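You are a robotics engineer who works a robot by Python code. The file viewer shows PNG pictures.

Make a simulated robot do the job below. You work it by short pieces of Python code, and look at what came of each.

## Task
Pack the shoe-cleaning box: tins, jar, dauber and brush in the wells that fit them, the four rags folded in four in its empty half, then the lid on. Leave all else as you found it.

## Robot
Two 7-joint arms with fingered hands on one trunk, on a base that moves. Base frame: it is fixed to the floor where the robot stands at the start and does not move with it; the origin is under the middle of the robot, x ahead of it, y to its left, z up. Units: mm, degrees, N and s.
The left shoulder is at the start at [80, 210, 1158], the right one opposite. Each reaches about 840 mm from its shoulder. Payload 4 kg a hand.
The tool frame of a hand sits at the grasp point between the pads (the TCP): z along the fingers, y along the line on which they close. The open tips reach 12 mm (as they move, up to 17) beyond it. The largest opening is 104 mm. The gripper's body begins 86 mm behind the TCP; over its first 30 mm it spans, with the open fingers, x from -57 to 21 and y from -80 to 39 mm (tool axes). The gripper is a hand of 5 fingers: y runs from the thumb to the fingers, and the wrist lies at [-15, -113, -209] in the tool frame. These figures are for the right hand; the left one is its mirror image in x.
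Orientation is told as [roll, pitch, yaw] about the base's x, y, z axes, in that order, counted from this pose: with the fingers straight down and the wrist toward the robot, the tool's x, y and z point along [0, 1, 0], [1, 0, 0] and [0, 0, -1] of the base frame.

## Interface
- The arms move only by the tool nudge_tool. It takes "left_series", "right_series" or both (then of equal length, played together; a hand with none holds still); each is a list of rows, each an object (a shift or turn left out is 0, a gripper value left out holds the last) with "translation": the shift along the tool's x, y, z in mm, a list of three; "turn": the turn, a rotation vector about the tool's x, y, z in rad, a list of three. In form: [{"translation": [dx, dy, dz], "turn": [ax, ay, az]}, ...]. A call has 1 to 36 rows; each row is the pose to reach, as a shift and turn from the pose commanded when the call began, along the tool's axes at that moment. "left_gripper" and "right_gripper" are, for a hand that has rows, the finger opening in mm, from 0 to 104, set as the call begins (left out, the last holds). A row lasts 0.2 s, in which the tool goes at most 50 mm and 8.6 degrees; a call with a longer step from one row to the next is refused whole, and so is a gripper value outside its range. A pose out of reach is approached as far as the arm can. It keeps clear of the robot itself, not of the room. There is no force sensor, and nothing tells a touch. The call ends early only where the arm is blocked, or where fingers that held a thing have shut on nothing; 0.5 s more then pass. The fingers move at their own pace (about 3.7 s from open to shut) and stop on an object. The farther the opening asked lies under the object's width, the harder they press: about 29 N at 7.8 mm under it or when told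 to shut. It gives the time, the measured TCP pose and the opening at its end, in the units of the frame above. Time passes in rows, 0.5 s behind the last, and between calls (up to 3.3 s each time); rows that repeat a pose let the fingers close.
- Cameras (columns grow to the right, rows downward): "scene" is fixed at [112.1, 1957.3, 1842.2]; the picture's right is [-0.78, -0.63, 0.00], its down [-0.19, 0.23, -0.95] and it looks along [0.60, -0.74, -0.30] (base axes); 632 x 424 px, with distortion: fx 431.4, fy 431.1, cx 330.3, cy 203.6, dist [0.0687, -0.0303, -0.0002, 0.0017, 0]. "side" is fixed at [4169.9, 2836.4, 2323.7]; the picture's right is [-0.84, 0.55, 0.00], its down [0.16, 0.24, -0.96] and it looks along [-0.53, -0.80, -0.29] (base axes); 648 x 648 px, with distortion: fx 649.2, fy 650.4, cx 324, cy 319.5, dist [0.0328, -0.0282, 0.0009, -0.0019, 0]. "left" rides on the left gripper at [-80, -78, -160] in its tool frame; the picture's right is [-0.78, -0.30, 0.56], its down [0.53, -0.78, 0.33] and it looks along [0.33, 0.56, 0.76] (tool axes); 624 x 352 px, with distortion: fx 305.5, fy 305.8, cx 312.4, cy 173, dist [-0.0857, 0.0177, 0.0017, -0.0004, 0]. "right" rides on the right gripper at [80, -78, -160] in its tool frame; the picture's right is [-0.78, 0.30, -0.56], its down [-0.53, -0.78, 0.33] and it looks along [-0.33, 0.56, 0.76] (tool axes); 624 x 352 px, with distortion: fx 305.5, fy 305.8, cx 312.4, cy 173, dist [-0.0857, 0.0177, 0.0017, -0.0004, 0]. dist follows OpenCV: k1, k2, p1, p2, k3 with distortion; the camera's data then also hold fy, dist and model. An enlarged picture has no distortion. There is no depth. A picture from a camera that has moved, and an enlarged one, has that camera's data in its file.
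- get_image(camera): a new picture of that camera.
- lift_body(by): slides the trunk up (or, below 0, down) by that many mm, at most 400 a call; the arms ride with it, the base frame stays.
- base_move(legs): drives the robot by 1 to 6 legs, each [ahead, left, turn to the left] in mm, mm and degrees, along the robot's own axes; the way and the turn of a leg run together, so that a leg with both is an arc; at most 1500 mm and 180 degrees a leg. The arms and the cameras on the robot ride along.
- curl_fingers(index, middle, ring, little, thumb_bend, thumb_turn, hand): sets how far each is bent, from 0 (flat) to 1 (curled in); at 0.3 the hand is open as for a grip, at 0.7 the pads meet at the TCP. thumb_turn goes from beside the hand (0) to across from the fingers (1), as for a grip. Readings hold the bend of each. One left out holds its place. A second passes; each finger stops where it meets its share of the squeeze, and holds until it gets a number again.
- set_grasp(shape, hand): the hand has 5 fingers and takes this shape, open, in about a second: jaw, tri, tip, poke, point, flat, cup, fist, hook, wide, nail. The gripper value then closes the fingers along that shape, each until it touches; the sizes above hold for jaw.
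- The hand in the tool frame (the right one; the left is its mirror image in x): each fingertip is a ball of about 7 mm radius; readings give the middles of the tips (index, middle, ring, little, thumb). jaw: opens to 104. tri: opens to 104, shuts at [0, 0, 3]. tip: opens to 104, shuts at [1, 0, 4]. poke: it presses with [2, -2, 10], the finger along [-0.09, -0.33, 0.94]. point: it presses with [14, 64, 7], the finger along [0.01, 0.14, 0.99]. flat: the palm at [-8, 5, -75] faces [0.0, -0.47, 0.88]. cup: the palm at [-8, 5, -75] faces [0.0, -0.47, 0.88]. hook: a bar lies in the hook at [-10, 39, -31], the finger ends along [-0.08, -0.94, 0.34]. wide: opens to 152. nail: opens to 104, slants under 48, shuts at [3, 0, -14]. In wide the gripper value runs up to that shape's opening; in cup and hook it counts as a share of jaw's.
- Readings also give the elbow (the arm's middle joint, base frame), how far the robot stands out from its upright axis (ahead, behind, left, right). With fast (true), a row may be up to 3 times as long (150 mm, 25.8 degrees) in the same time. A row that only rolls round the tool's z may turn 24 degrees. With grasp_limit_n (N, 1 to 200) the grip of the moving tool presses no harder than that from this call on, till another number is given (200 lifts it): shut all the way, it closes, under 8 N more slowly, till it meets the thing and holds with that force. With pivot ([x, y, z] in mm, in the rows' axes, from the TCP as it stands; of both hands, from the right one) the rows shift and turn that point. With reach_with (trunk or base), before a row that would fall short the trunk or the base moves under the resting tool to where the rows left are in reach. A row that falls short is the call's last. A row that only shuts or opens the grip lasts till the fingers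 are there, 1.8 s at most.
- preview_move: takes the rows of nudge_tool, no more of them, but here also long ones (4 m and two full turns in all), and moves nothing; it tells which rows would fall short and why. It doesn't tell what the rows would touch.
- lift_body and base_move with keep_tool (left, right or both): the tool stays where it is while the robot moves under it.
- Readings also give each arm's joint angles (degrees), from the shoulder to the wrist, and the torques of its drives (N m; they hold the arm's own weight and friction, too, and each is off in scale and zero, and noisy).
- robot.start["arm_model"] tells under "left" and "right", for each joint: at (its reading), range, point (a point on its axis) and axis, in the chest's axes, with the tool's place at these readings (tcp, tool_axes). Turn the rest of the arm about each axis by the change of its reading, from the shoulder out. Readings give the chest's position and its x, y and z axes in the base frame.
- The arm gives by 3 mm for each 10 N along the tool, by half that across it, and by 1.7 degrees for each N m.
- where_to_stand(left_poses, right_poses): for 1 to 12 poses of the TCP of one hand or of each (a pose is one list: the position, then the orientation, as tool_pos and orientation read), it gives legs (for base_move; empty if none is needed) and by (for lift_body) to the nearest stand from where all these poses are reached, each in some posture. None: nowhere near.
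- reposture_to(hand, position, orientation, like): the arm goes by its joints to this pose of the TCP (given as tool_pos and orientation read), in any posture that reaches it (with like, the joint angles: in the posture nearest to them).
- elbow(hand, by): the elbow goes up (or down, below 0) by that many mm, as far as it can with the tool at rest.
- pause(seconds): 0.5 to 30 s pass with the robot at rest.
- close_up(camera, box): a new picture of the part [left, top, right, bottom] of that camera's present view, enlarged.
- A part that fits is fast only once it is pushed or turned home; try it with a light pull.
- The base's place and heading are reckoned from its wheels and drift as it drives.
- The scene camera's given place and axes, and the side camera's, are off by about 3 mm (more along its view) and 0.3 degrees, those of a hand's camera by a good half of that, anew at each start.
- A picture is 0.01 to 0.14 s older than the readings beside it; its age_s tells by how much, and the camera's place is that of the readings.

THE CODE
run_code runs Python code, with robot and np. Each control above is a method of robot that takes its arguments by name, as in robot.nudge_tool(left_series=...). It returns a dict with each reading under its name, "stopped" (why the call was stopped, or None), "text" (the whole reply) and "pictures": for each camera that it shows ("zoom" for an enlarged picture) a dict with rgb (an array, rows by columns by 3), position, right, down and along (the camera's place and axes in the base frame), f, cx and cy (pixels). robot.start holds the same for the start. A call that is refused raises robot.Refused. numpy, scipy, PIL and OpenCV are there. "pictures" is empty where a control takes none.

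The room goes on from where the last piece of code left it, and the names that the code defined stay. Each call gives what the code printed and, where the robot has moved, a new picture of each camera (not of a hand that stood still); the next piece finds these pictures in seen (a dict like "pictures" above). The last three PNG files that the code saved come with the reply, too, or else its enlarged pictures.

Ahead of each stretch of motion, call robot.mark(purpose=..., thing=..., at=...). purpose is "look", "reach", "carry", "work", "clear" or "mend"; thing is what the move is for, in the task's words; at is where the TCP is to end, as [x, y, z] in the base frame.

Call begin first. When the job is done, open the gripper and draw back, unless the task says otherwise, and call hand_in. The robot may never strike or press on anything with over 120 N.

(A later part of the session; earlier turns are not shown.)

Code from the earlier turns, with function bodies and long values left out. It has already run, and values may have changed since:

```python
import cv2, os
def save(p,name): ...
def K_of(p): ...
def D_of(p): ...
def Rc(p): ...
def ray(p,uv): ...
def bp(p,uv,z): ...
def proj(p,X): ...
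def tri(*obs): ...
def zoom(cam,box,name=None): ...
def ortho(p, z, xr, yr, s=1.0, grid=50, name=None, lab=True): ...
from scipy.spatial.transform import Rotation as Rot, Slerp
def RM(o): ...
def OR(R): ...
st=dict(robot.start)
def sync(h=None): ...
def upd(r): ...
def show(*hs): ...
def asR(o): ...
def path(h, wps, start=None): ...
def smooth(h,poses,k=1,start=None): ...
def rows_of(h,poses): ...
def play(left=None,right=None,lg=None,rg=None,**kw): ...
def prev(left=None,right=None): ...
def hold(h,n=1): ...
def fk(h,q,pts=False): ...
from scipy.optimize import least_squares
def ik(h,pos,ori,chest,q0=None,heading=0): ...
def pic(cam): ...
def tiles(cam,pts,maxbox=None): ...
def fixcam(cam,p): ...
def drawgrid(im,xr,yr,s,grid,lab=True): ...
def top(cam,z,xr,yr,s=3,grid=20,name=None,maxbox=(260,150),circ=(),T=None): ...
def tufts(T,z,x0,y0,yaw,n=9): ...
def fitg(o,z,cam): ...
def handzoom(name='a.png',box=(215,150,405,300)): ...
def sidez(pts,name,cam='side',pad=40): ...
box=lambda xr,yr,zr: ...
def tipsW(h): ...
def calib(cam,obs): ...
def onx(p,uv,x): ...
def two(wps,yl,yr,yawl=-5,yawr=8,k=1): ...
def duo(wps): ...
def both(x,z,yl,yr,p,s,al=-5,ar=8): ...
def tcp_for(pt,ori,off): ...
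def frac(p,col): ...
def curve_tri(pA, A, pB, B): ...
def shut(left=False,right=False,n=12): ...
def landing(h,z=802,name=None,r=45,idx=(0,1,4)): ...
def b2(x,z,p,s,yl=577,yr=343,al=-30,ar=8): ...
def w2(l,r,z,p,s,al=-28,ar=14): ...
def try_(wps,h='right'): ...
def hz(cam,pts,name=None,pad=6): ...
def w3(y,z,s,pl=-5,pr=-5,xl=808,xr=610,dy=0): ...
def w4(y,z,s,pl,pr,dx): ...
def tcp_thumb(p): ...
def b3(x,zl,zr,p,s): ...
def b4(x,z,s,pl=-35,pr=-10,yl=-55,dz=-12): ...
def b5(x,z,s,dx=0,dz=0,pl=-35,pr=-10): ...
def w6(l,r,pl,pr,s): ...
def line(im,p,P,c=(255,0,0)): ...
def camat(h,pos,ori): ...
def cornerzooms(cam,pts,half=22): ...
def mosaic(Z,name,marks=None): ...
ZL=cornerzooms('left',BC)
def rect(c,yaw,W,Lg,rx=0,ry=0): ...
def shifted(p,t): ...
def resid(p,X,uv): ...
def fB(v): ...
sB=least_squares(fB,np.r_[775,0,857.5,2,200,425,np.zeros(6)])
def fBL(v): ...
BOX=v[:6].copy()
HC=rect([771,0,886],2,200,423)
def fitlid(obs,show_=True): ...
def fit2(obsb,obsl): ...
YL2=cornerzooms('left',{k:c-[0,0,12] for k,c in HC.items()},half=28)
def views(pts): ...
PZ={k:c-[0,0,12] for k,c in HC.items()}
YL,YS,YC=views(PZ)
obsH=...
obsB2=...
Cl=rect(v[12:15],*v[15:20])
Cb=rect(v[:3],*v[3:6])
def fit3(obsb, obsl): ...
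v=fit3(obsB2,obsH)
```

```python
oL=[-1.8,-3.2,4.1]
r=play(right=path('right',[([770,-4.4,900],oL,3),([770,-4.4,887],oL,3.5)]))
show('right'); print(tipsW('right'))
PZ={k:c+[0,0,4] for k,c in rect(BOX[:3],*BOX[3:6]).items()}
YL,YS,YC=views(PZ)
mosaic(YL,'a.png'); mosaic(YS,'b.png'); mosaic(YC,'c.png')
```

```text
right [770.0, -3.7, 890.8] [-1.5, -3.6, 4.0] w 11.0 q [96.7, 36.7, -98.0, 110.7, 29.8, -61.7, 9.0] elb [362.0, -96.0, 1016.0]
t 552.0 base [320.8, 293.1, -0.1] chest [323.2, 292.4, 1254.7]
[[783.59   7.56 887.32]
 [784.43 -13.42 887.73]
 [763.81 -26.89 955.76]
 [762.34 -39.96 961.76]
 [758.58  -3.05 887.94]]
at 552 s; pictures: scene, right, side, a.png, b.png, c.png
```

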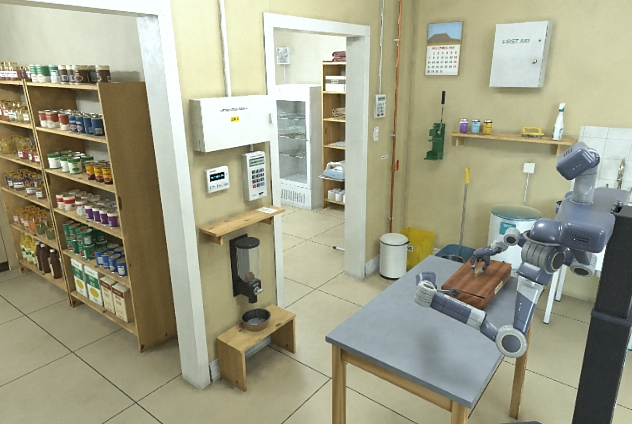

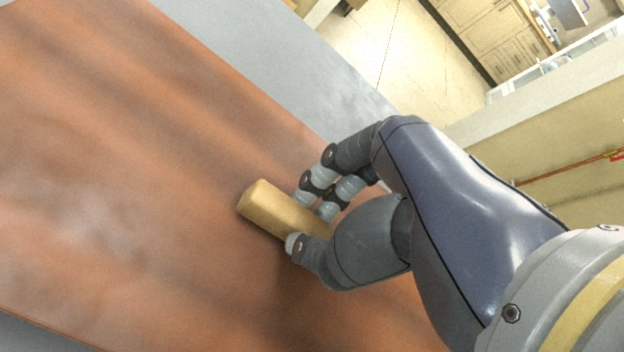

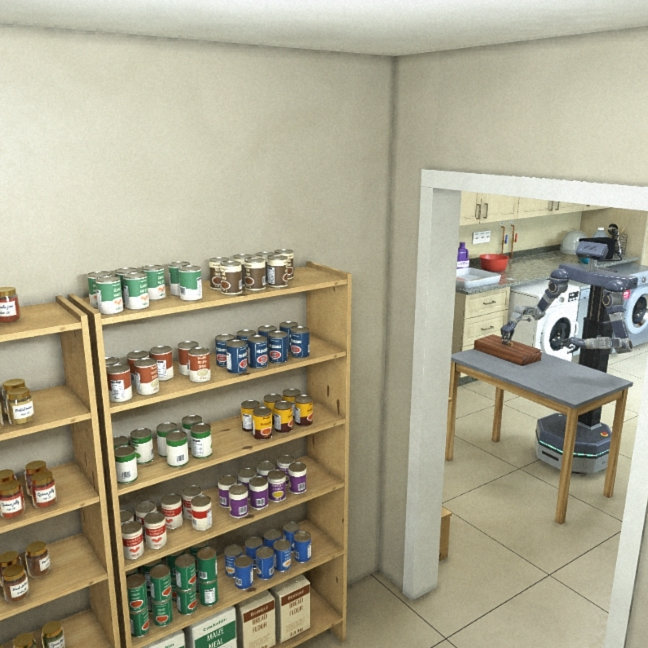

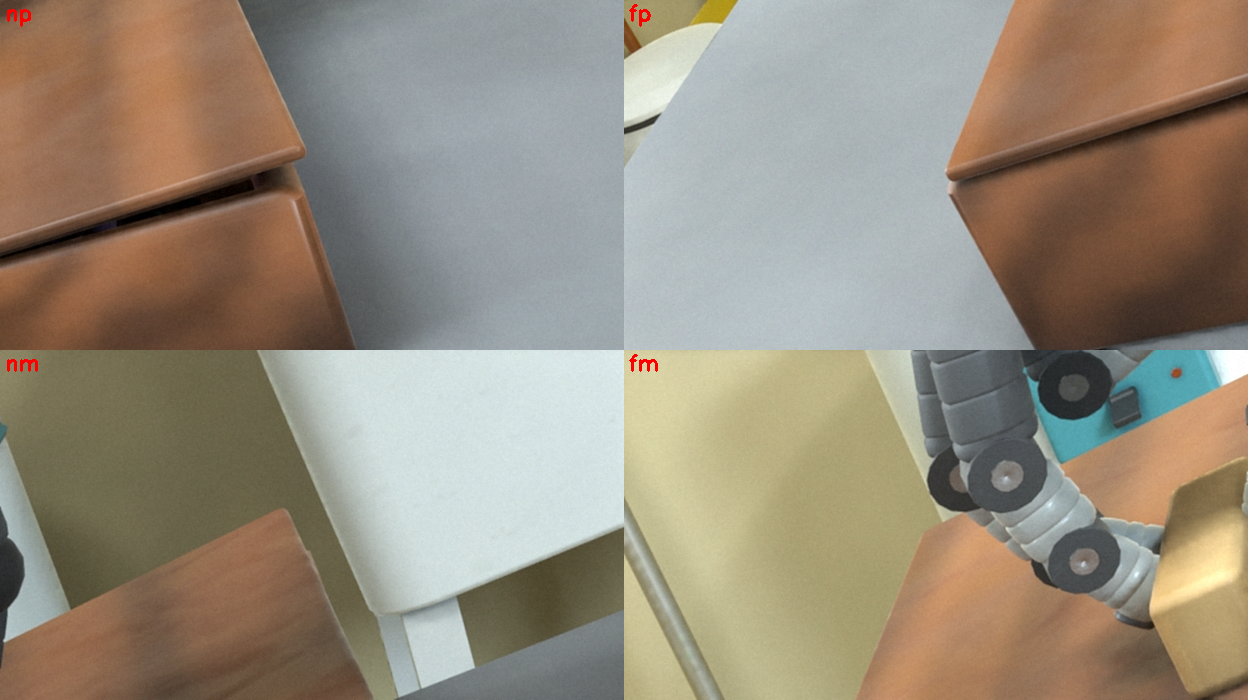

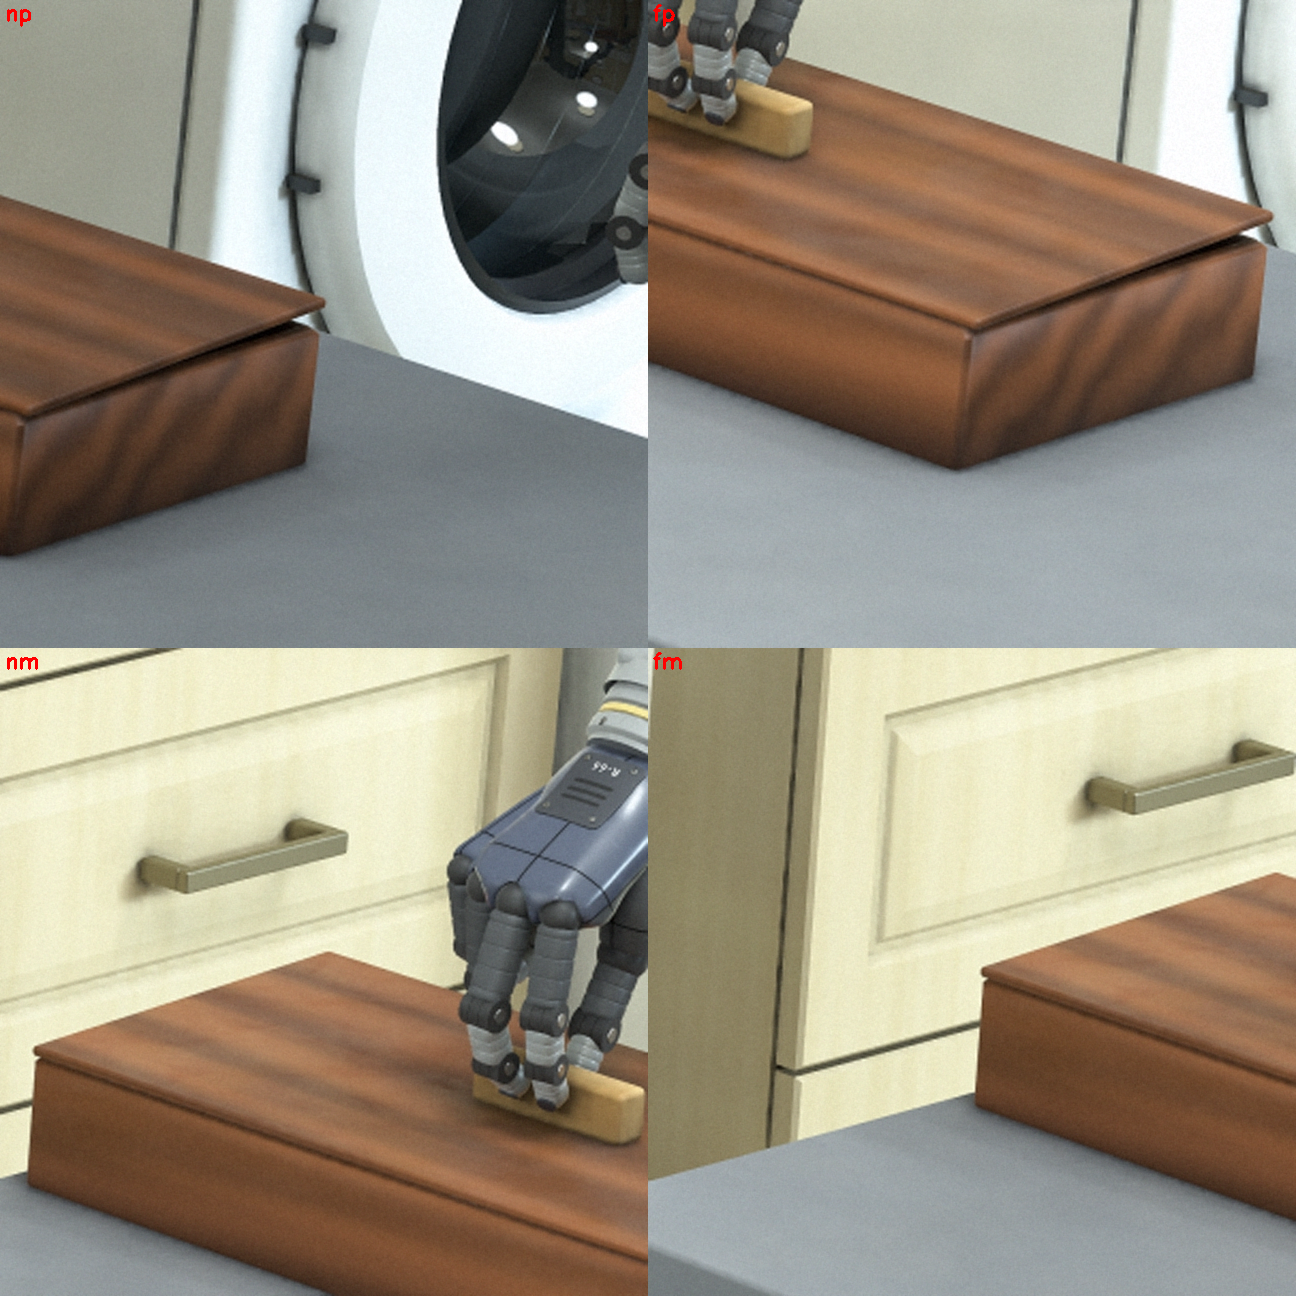

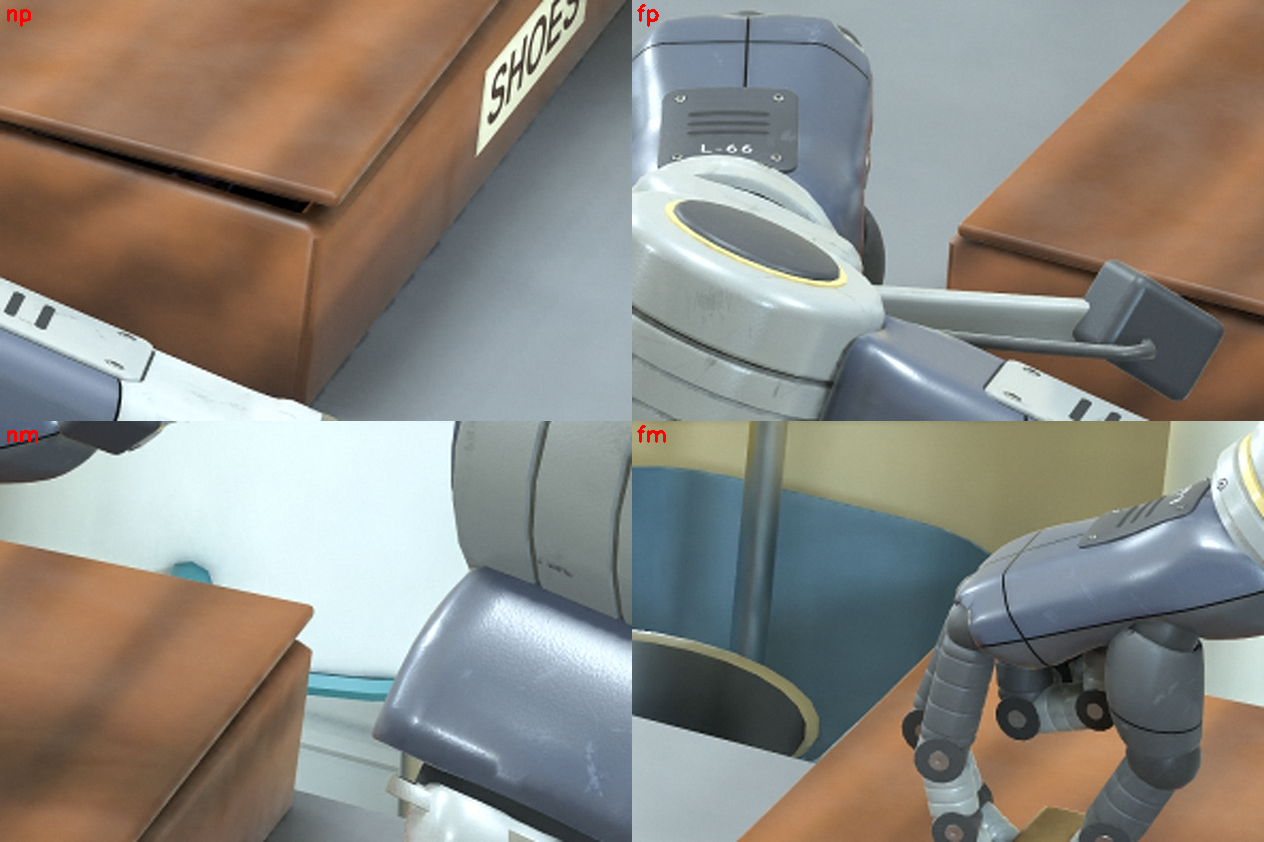

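```python
obsH=[('left',YL['np'],'np',(304,147)),('left',YL['fp'],'fp',(321,171)),('left',YL['nm'],'nm',(287,157)),('left',YL['fm'],'fm',(300,182)),
('side',YS['np'],'np',(326,299)),('side',YS['fp'],'fp',(327,324)),('side',YS['nm'],'nm',(328,303)),('side',YS['fm'],'fm',(332,321)),
('scene',YC['np'],'np',(336,196)),('scene',YC['fp'],'fp',(325,228)),('scene',YC['nm'],'nm',(314,185))]
obsB2=[('left',YL['np'],'np',(305,192)),('left',YL['fp'],'fp',(322,193)),('side',YS['np'],'np',(319,330)),('side',YS['fp'],'fp',(321,336)),('side',YS['fm'],'fm',(335,333)),
('scene',YC['np'],'np',(315,233)),('scene',YC['fp'],'fp',(317,240)),('scene',YC['nm'],'nm',(310,226))]
v=fit3(obsB2,obsH)
Cl=rect(v[12:15],v[15:18].mean(),v[4],v[5],v[18],v[19]); Cb=rect(v[:3],*v[3:6]); Rb=Rot.from_euler('z',v[3],degrees=True).as_matrix()
print({k:(Rb.T@(Cl[k]-Cb[k])).round(1).tolist() for k in Cb})
```

```text
res [0.6, 0.1, 0.1, 1.2, -0.3, -1.1, 0.6, -0.1, -0.4, -0.2, -0.0, -0.8, -0.2, 0.7, -0.1, 0.5, -0.5, 0.4, 0.0, -1.0, -0.6, 0.1]
box [770.75  -0.22 861.44   1.98 197.81 420.34]
lid-box [-0.12 -0.19  9.5 ] yaw [0.82 0.42 0.84] roll,pitch [-0.04  2.22]
{'np': [-2.6, -1.4, 13.2], 'fp': [-2.8, 1.0, 5.5], 'nm': [2.5, -1.4, 13.5], 'fm': [2.3, 1.0, 5.8]}
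at 552 s; pictures: none, as the robot has not moved
```

```python
oL=[-1.6,-3.8,3.0]
r=play(right=path('right',[([770.3,-3.9,891.5],[-1.6,-3.6,3.6],5),([771.8,-3.9,891.5],oL,0.8),([771.3,-3.9,885],oL,2.2)]))
show('right'); print(tipsW('right'))
YL,YS,YC=views(PZ)
mosaic(YL,'a.png'); mosaic(YS,'b.png'); mosaic(YC,'c.png')
```

```text
right off by 5.4 [-0.5  0.5  5.4]
right [770.8, -3.4, 890.4] [-1.6, -4.3, 2.7] w 11.2 q [97.4, 35.6, -98.6, 110.9, 27.6, -61.5, 10.1] elb [360.0, -91.0, 1013.0]
t 553.5 base [320.8, 293.1, -0.1] chest [322.7, 292.6, 1254.7]
[[784.97   6.15 886.84]
 [784.81 -10.86 887.64]
 [763.28 -26.36 955.29]
 [761.44 -39.4  961.29]
 [758.37  -3.14 887.34]]
at 554 s; pictures: scene, side, a.png, b.png, c.png
```

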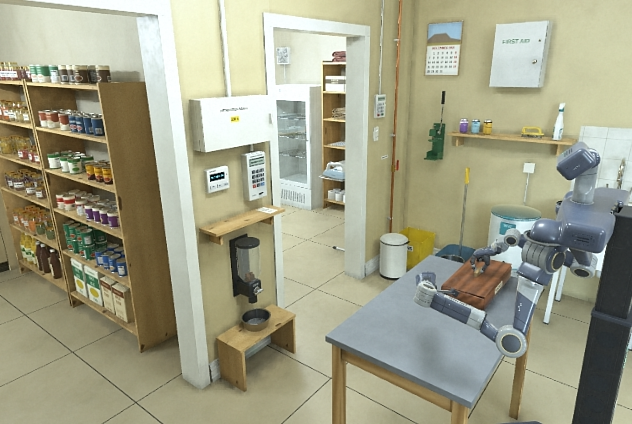

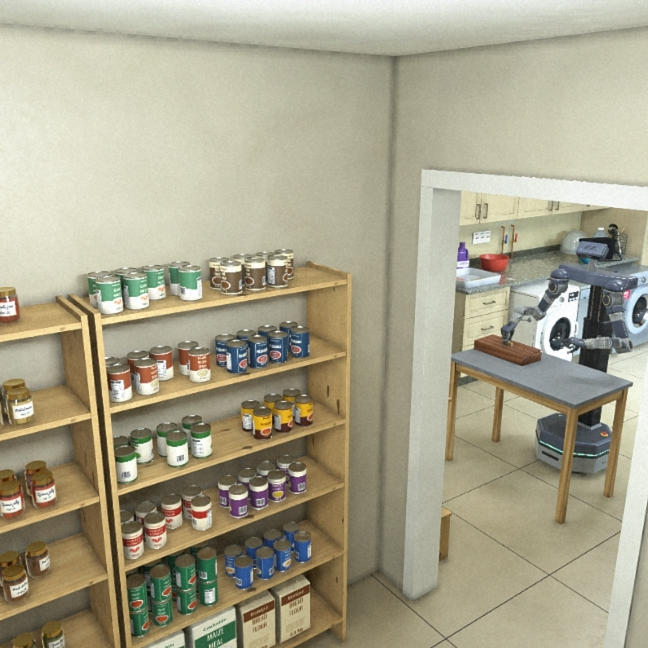

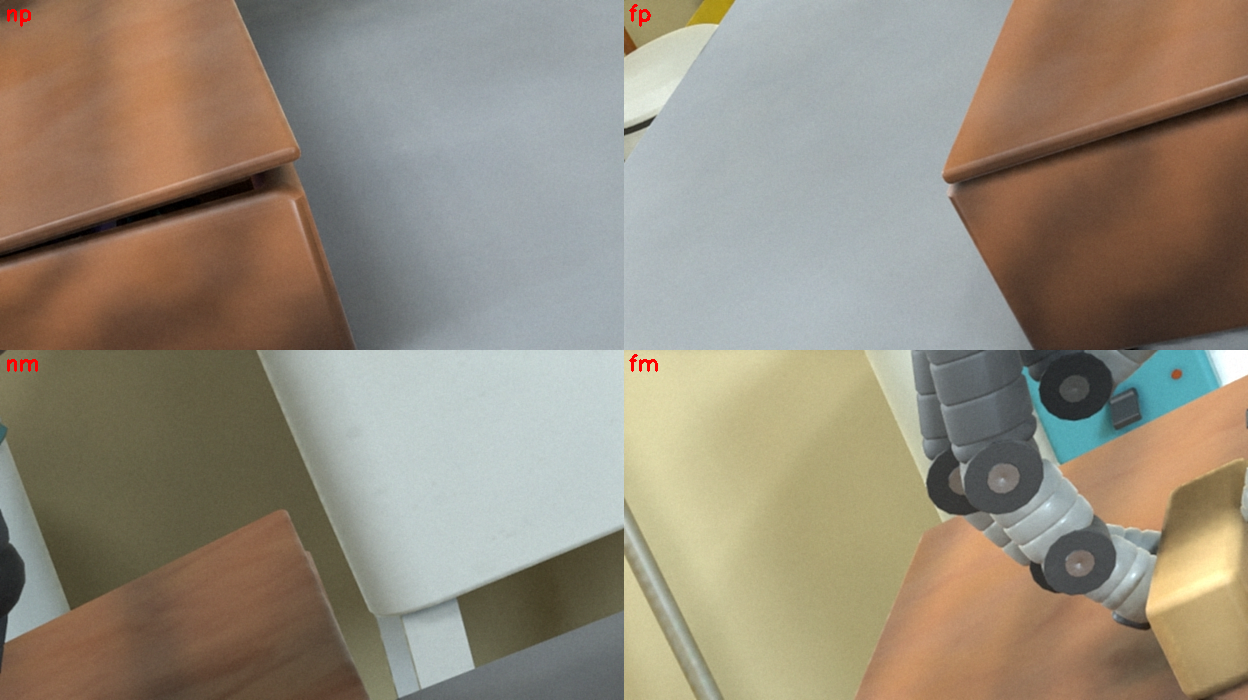

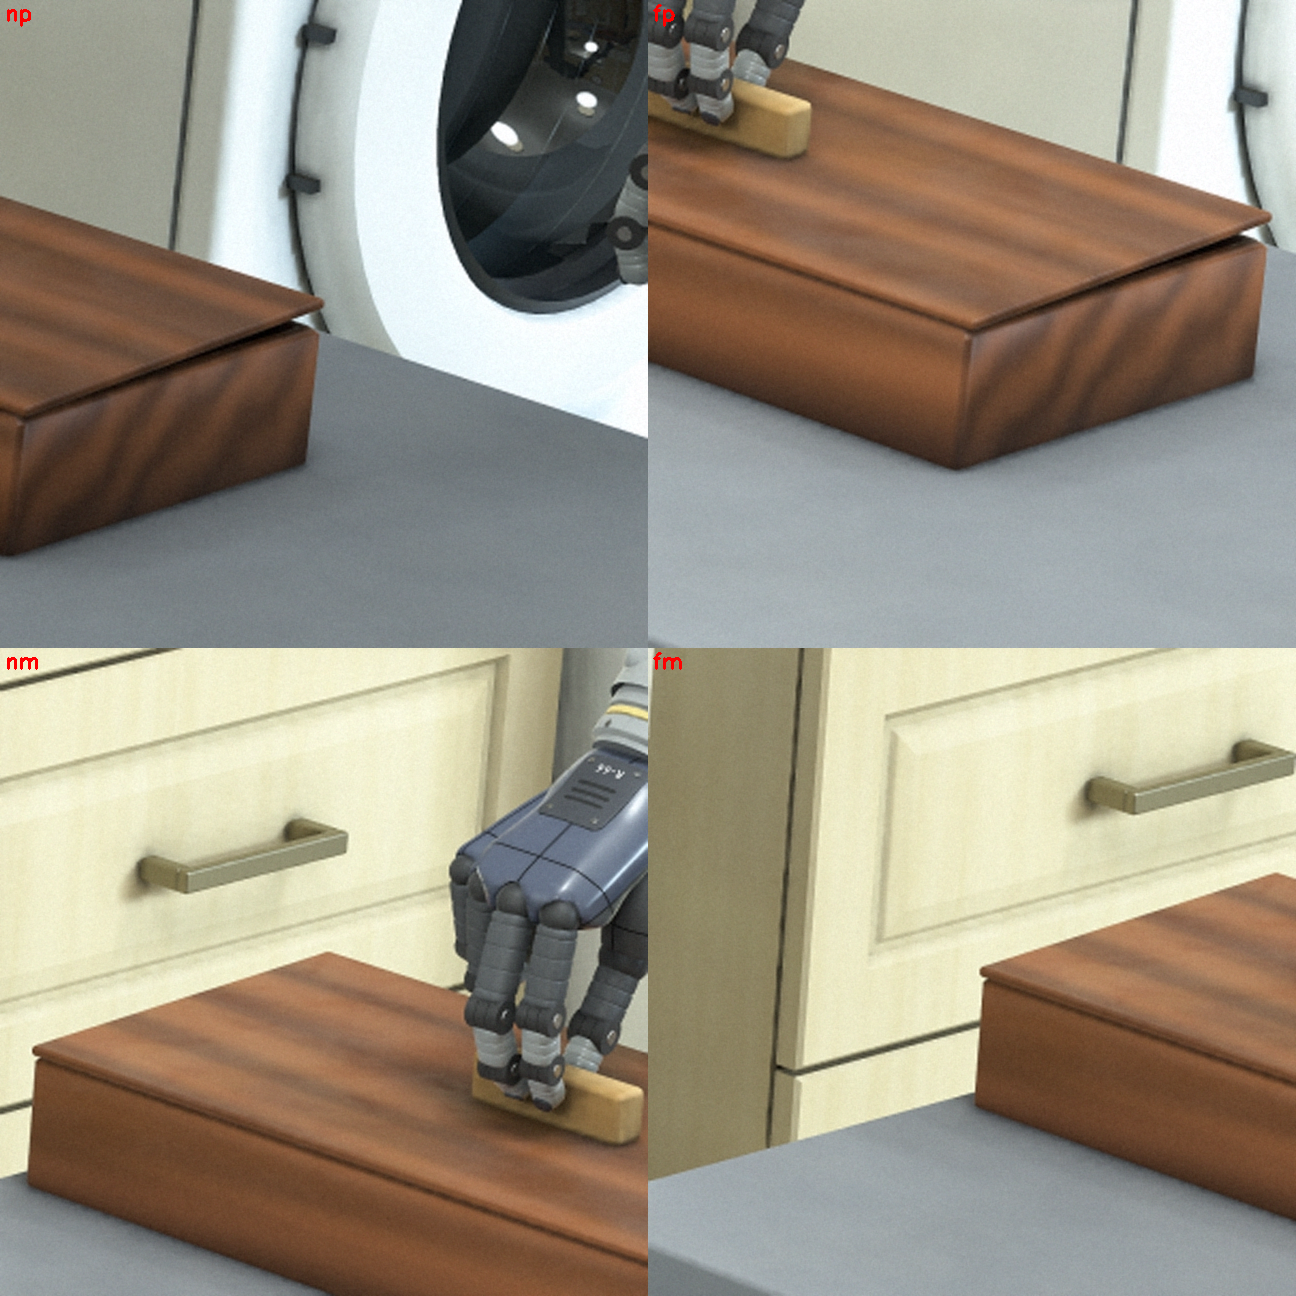

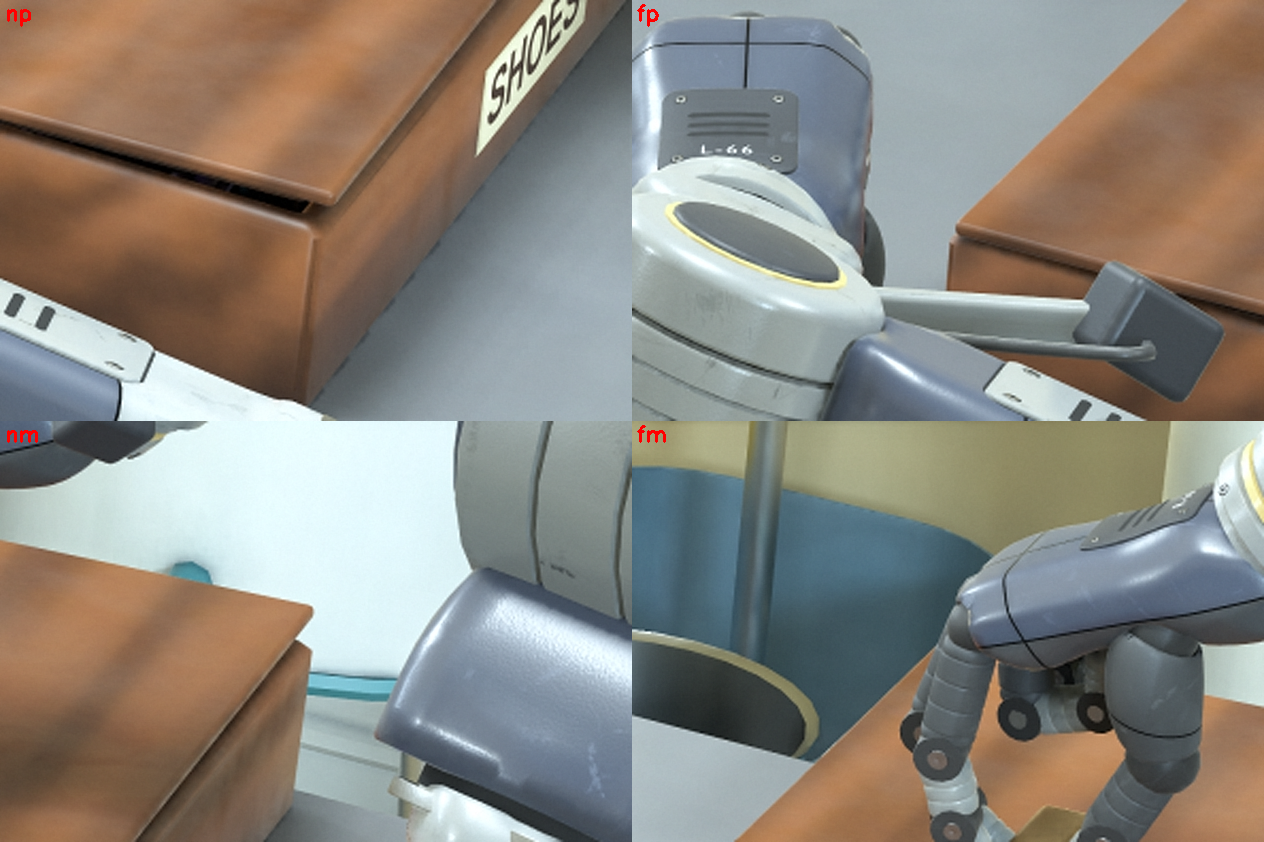

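```python
c=Cb['np']
N1=hz('left',box((c[0]-3,c[0]+30),(c[1]-25,c[1]+3),(c[2]-3,c[2]+14)),None,pad=0)
N2=sidez(box((c[0]-3,c[0]+30),(c[1]-25,c[1]+3),(c[2]-3,c[2]+14)),None,cam='scene',pad=0)
def bright(p,g=0.5,s=2):
    im=(255*(p['rgb']/255.)**g).astype(np.uint8); return cv2.resize(im,None,fx=s,fy=s,interpolation=cv2.INTER_CUBIC)
save(bright(N1),'a.png'); save(bright(N2),'b.png'); save(bright(YL2['np']),'c.png')
print(N1['f'],N2['f'])
Rb=Rot.from_euler('z',BOX[3],degrees=True).as_matrix()
for k,uv in (('np',(257,149)),('fp',(994-624,125)),('nm',(279,545-350)),('fm',(988-624,511-350))):
    print(k,'inner corner',(Rb.T@(bp(ZL[k],uv,BOX[2]-0.5)-rect(BOX[:3],*BOX[3:6])[k])).round(1))
```

```text
3077.3 6622.4
np inner corner [  8.8 -12.1  -0.5]
fp inner corner [ -6.1 -10.9  -0.5]
nm inner corner [10.3  6.8 -0.5]
fm inner corner [-7.4 10.1 -0.5]
at 554 s; pictures: a.png, b.png, c.png
```

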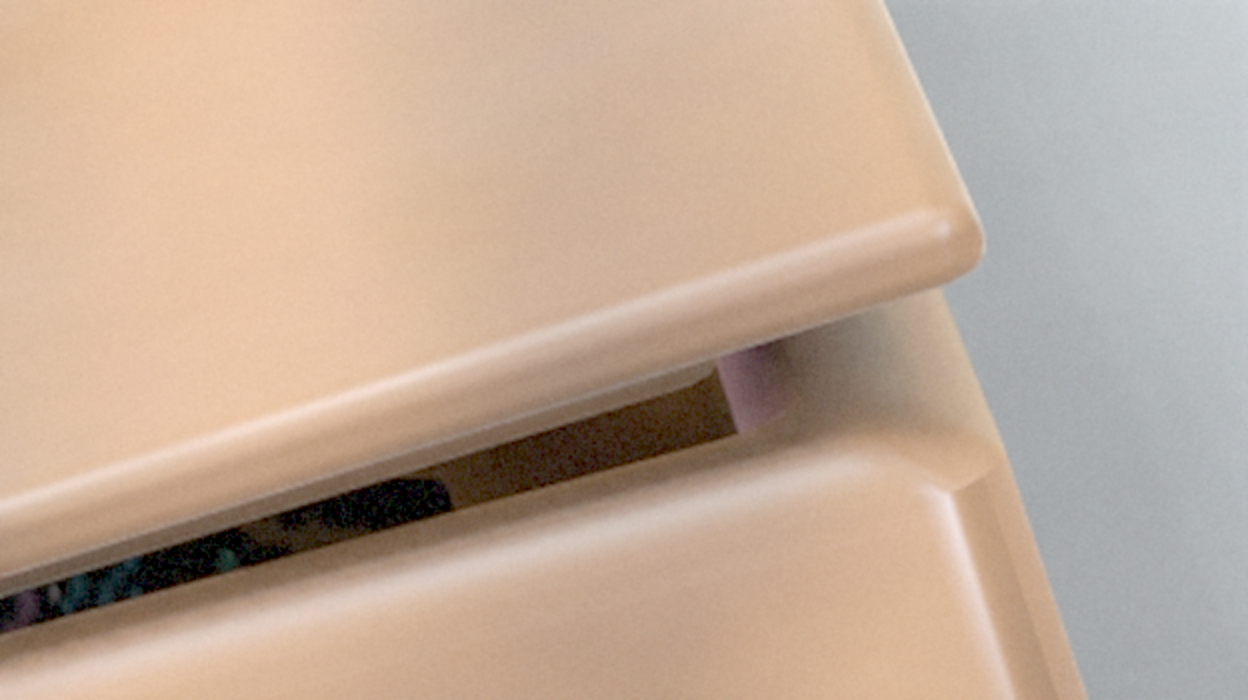

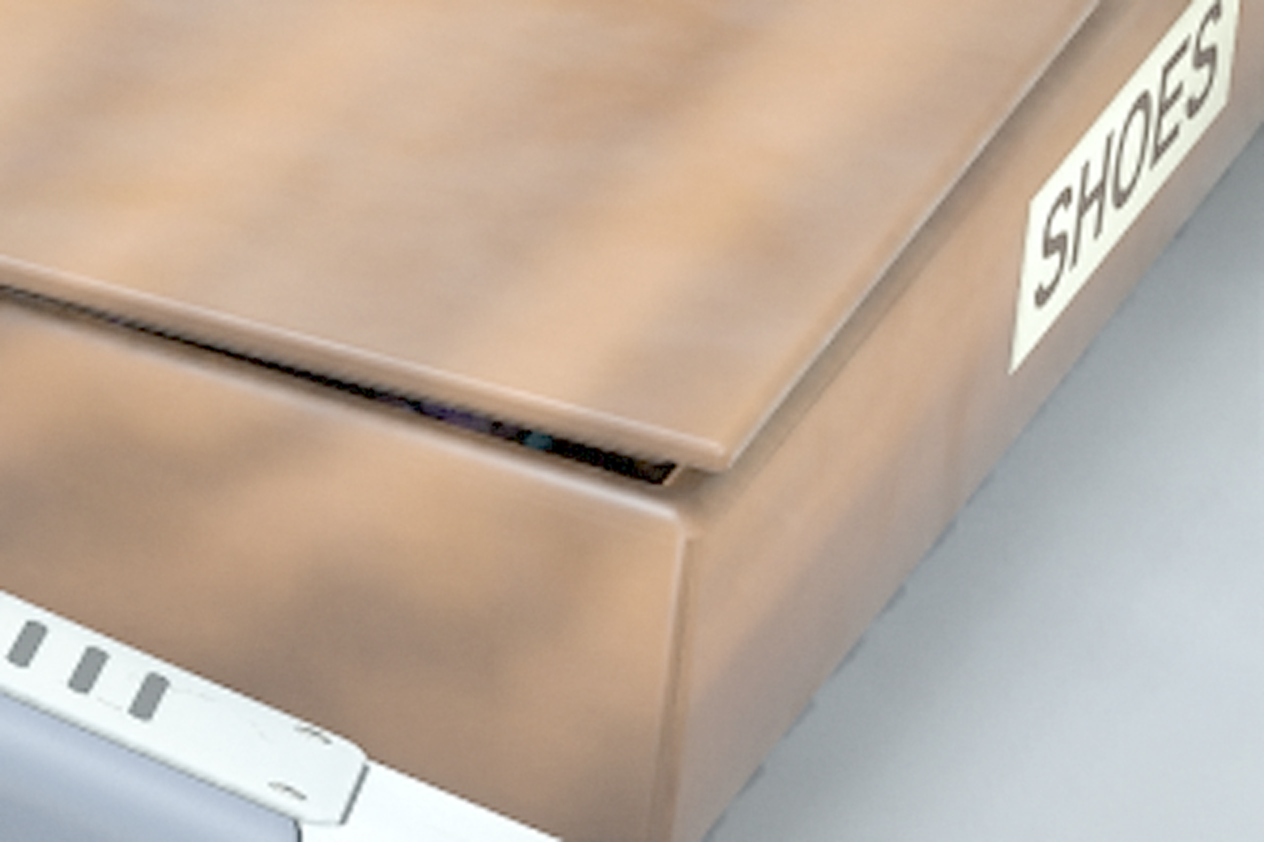

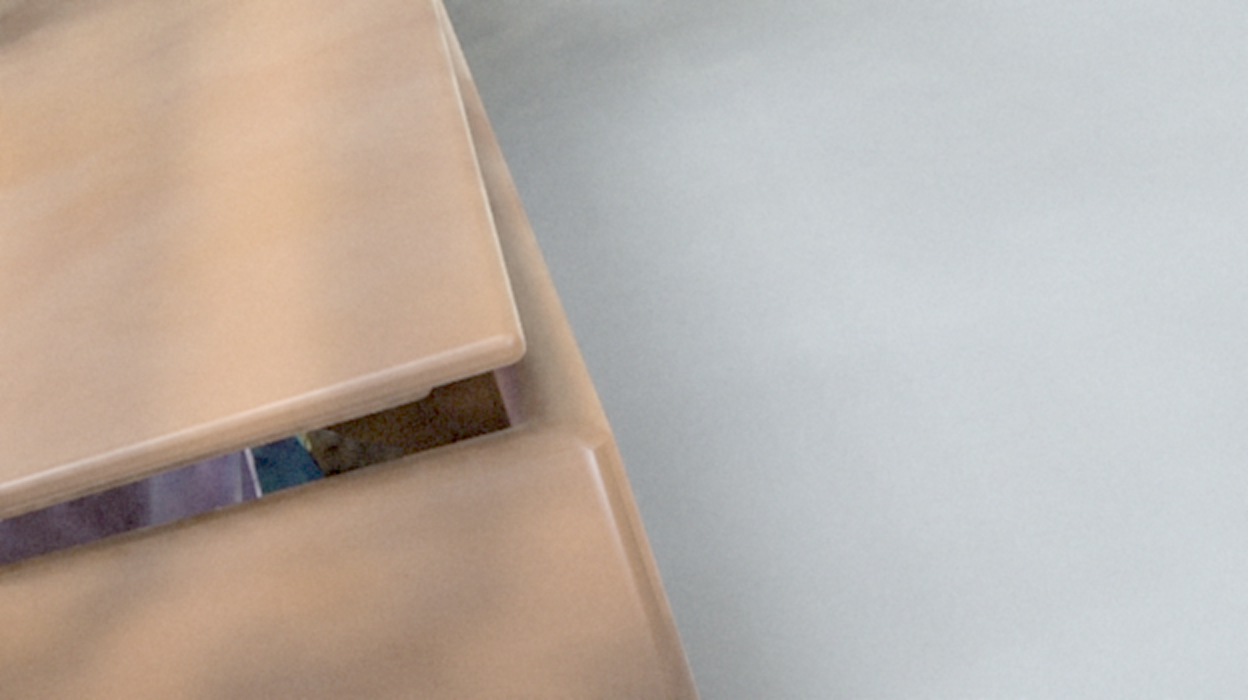

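```python
oL=[-1.4,-3.8,2.3]
r=play(right=path('right',[([771.3,-3.4,890],[-1.5,-3.8,2.8],6),([774.0,-1.8,889.7],oL,1.1),([773.0,-2.4,888],oL,2)]))
show('right'); print(tipsW('right'))
YL,YS,YC=views(PZ)
mosaic(YL,'a.png'); mosaic(YS,'b.png'); mosaic(YC,'c.png')
```

```text
right [772.4, -3.2, 887.3] [-1.1, -3.9, 2.0] w 11.2 q [96.8, 35.1, -98.2, 110.5, 27.2, -61.9, 10.8] elb [362.0, -89.0, 1011.0]
t 554.9 base [320.8, 293.1, -0.1] chest [323.7, 291.5, 1254.5]
[[785.19   4.8  885.34]
 [785.75 -10.11 884.73]
 [765.09 -26.62 952.05]
 [763.14 -39.69 957.95]
 [759.91  -4.18 884.15]]
at 555 s; pictures: scene, right, side, a.png, b.png, c.png
```

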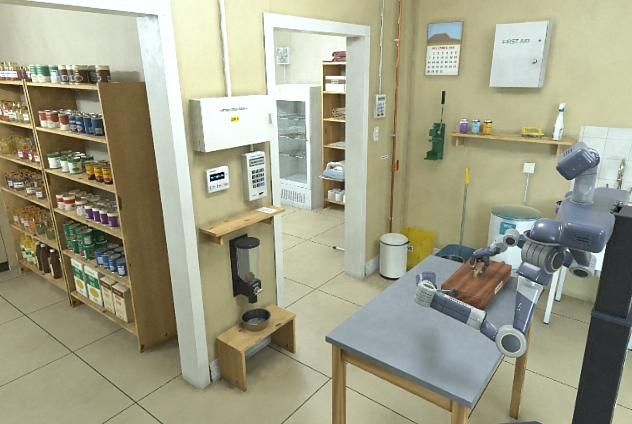

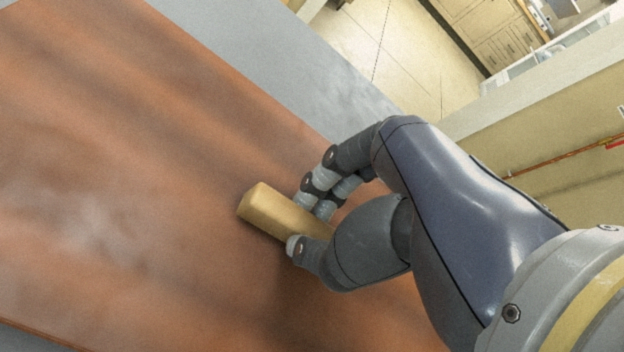

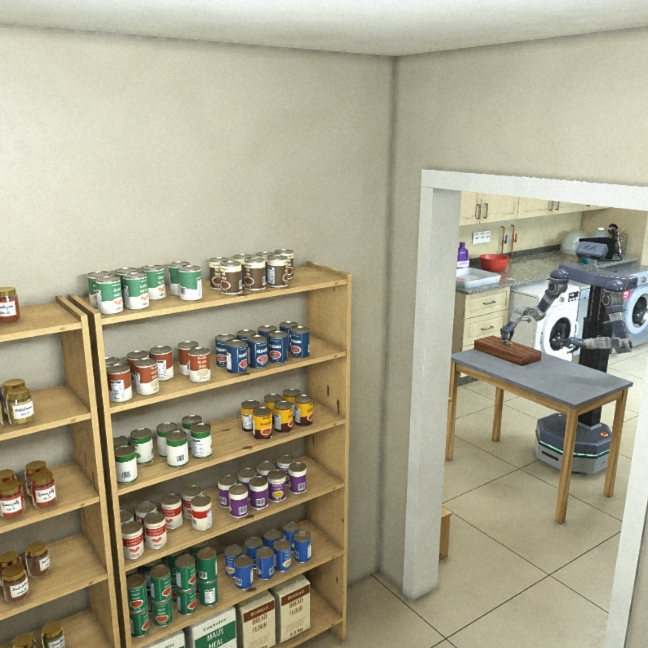

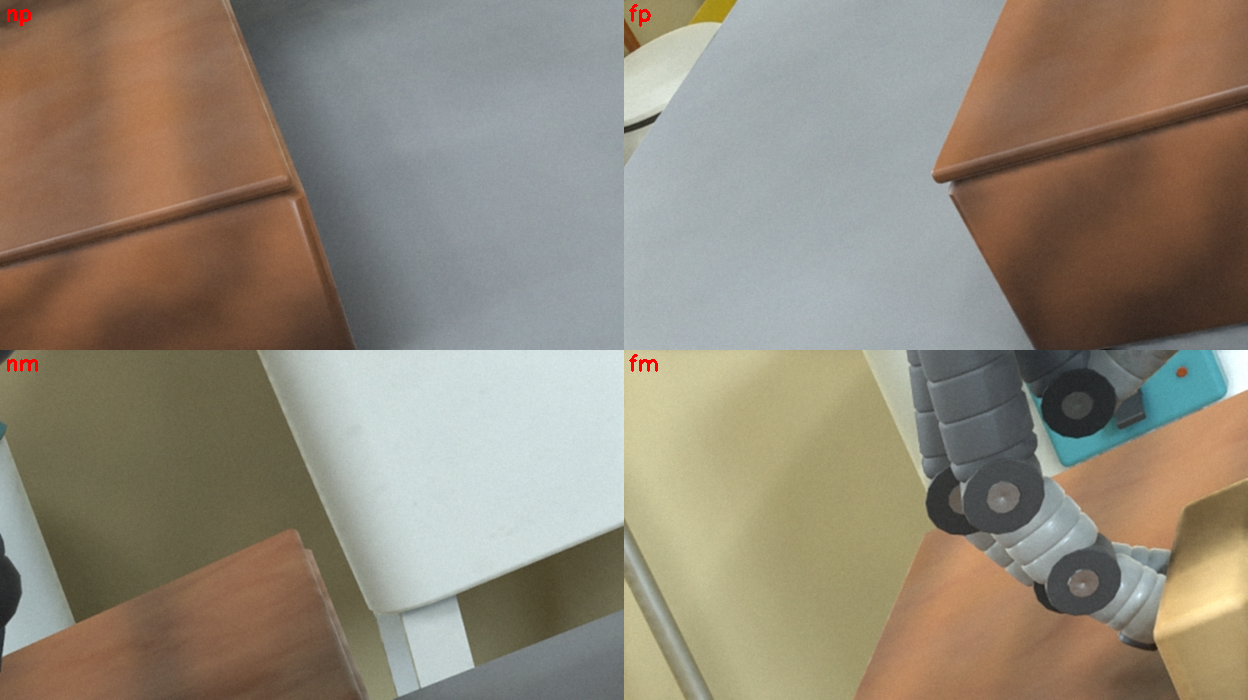

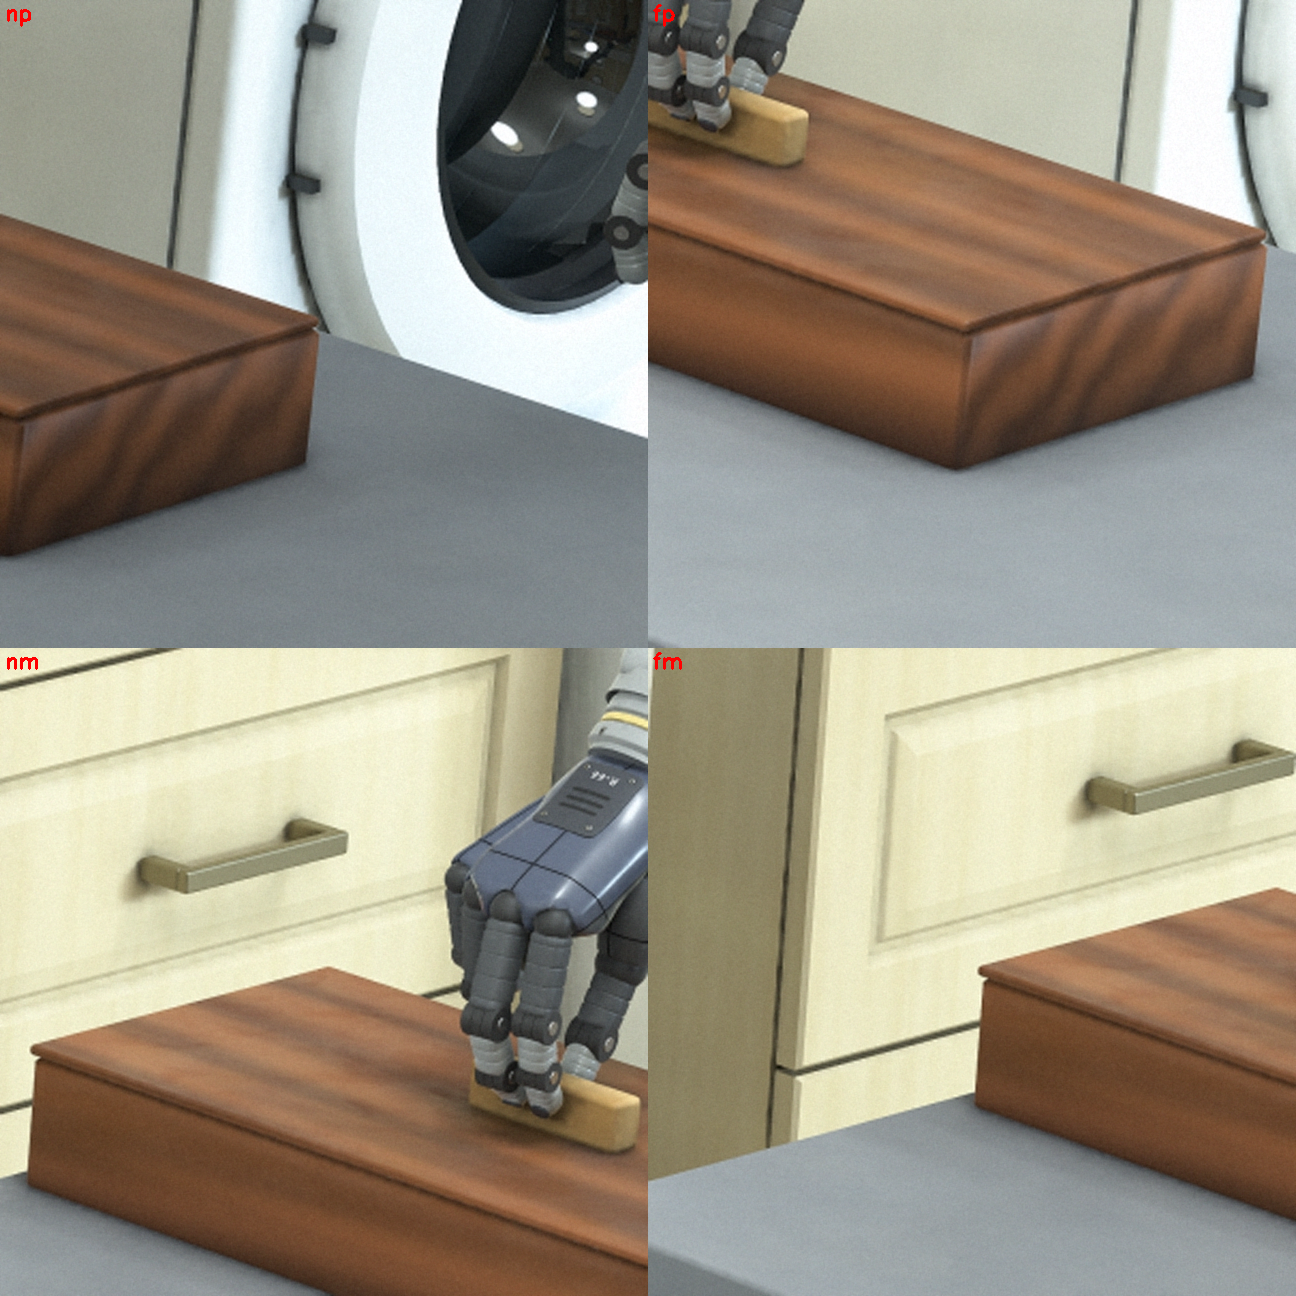

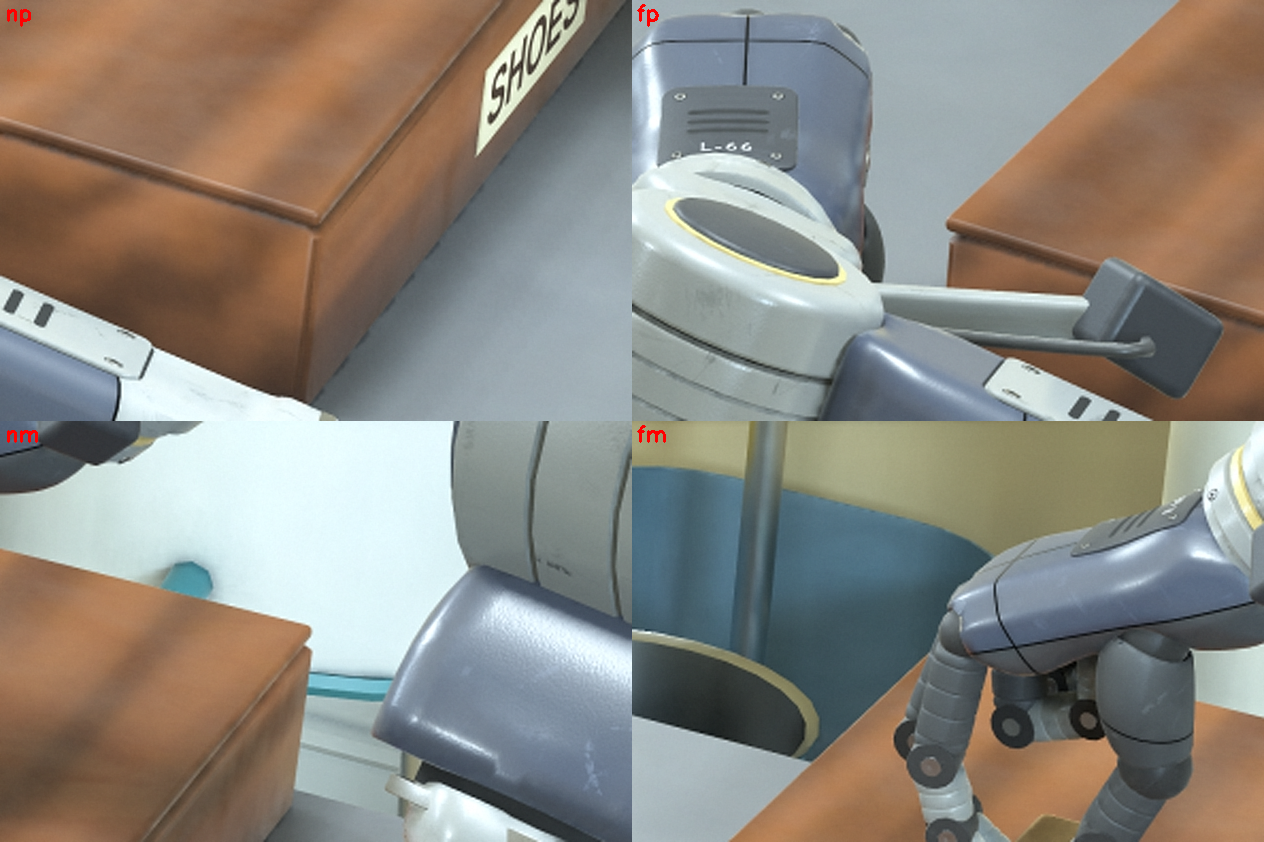

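```python
robot.mark(purpose='work',thing='lid',at=[771,-3,886])
r=play(right=path('right',[([771.2,-2.9,887],oL,1),([771.2,-2.9,879],oL,2.7)]))
show('right'); print(tipsW('right'))
YLp,YSp,YCp=views(PZ)
mosaic(YLp,'a.png'); mosaic(YSp,'b.png'); mosaic(YCp,'c.png')
```

```text
right off by 7.4 [ 0.3 -0.3  7.4]
right [771.5, -3.2, 886.4] [-1.2, -4.6, 2.1] w 11.6 q [98.1, 34.8, -99.3, 110.4, 26.9, -60.6, 10.3] elb [359.0, -88.0, 1010.0]
t 556.4 base [320.8, 293.1, -0.1] chest [322.3, 292.5, 1254.8]
[[784.3    4.82 884.59]
 [784.9  -10.09 884.  ]
 [763.43 -26.55 951.09]
 [761.43 -39.61 956.98]
 [759.05  -4.2  883.1 ]]
at 556 s; pictures: scene, side, a.png, b.png, c.png
```

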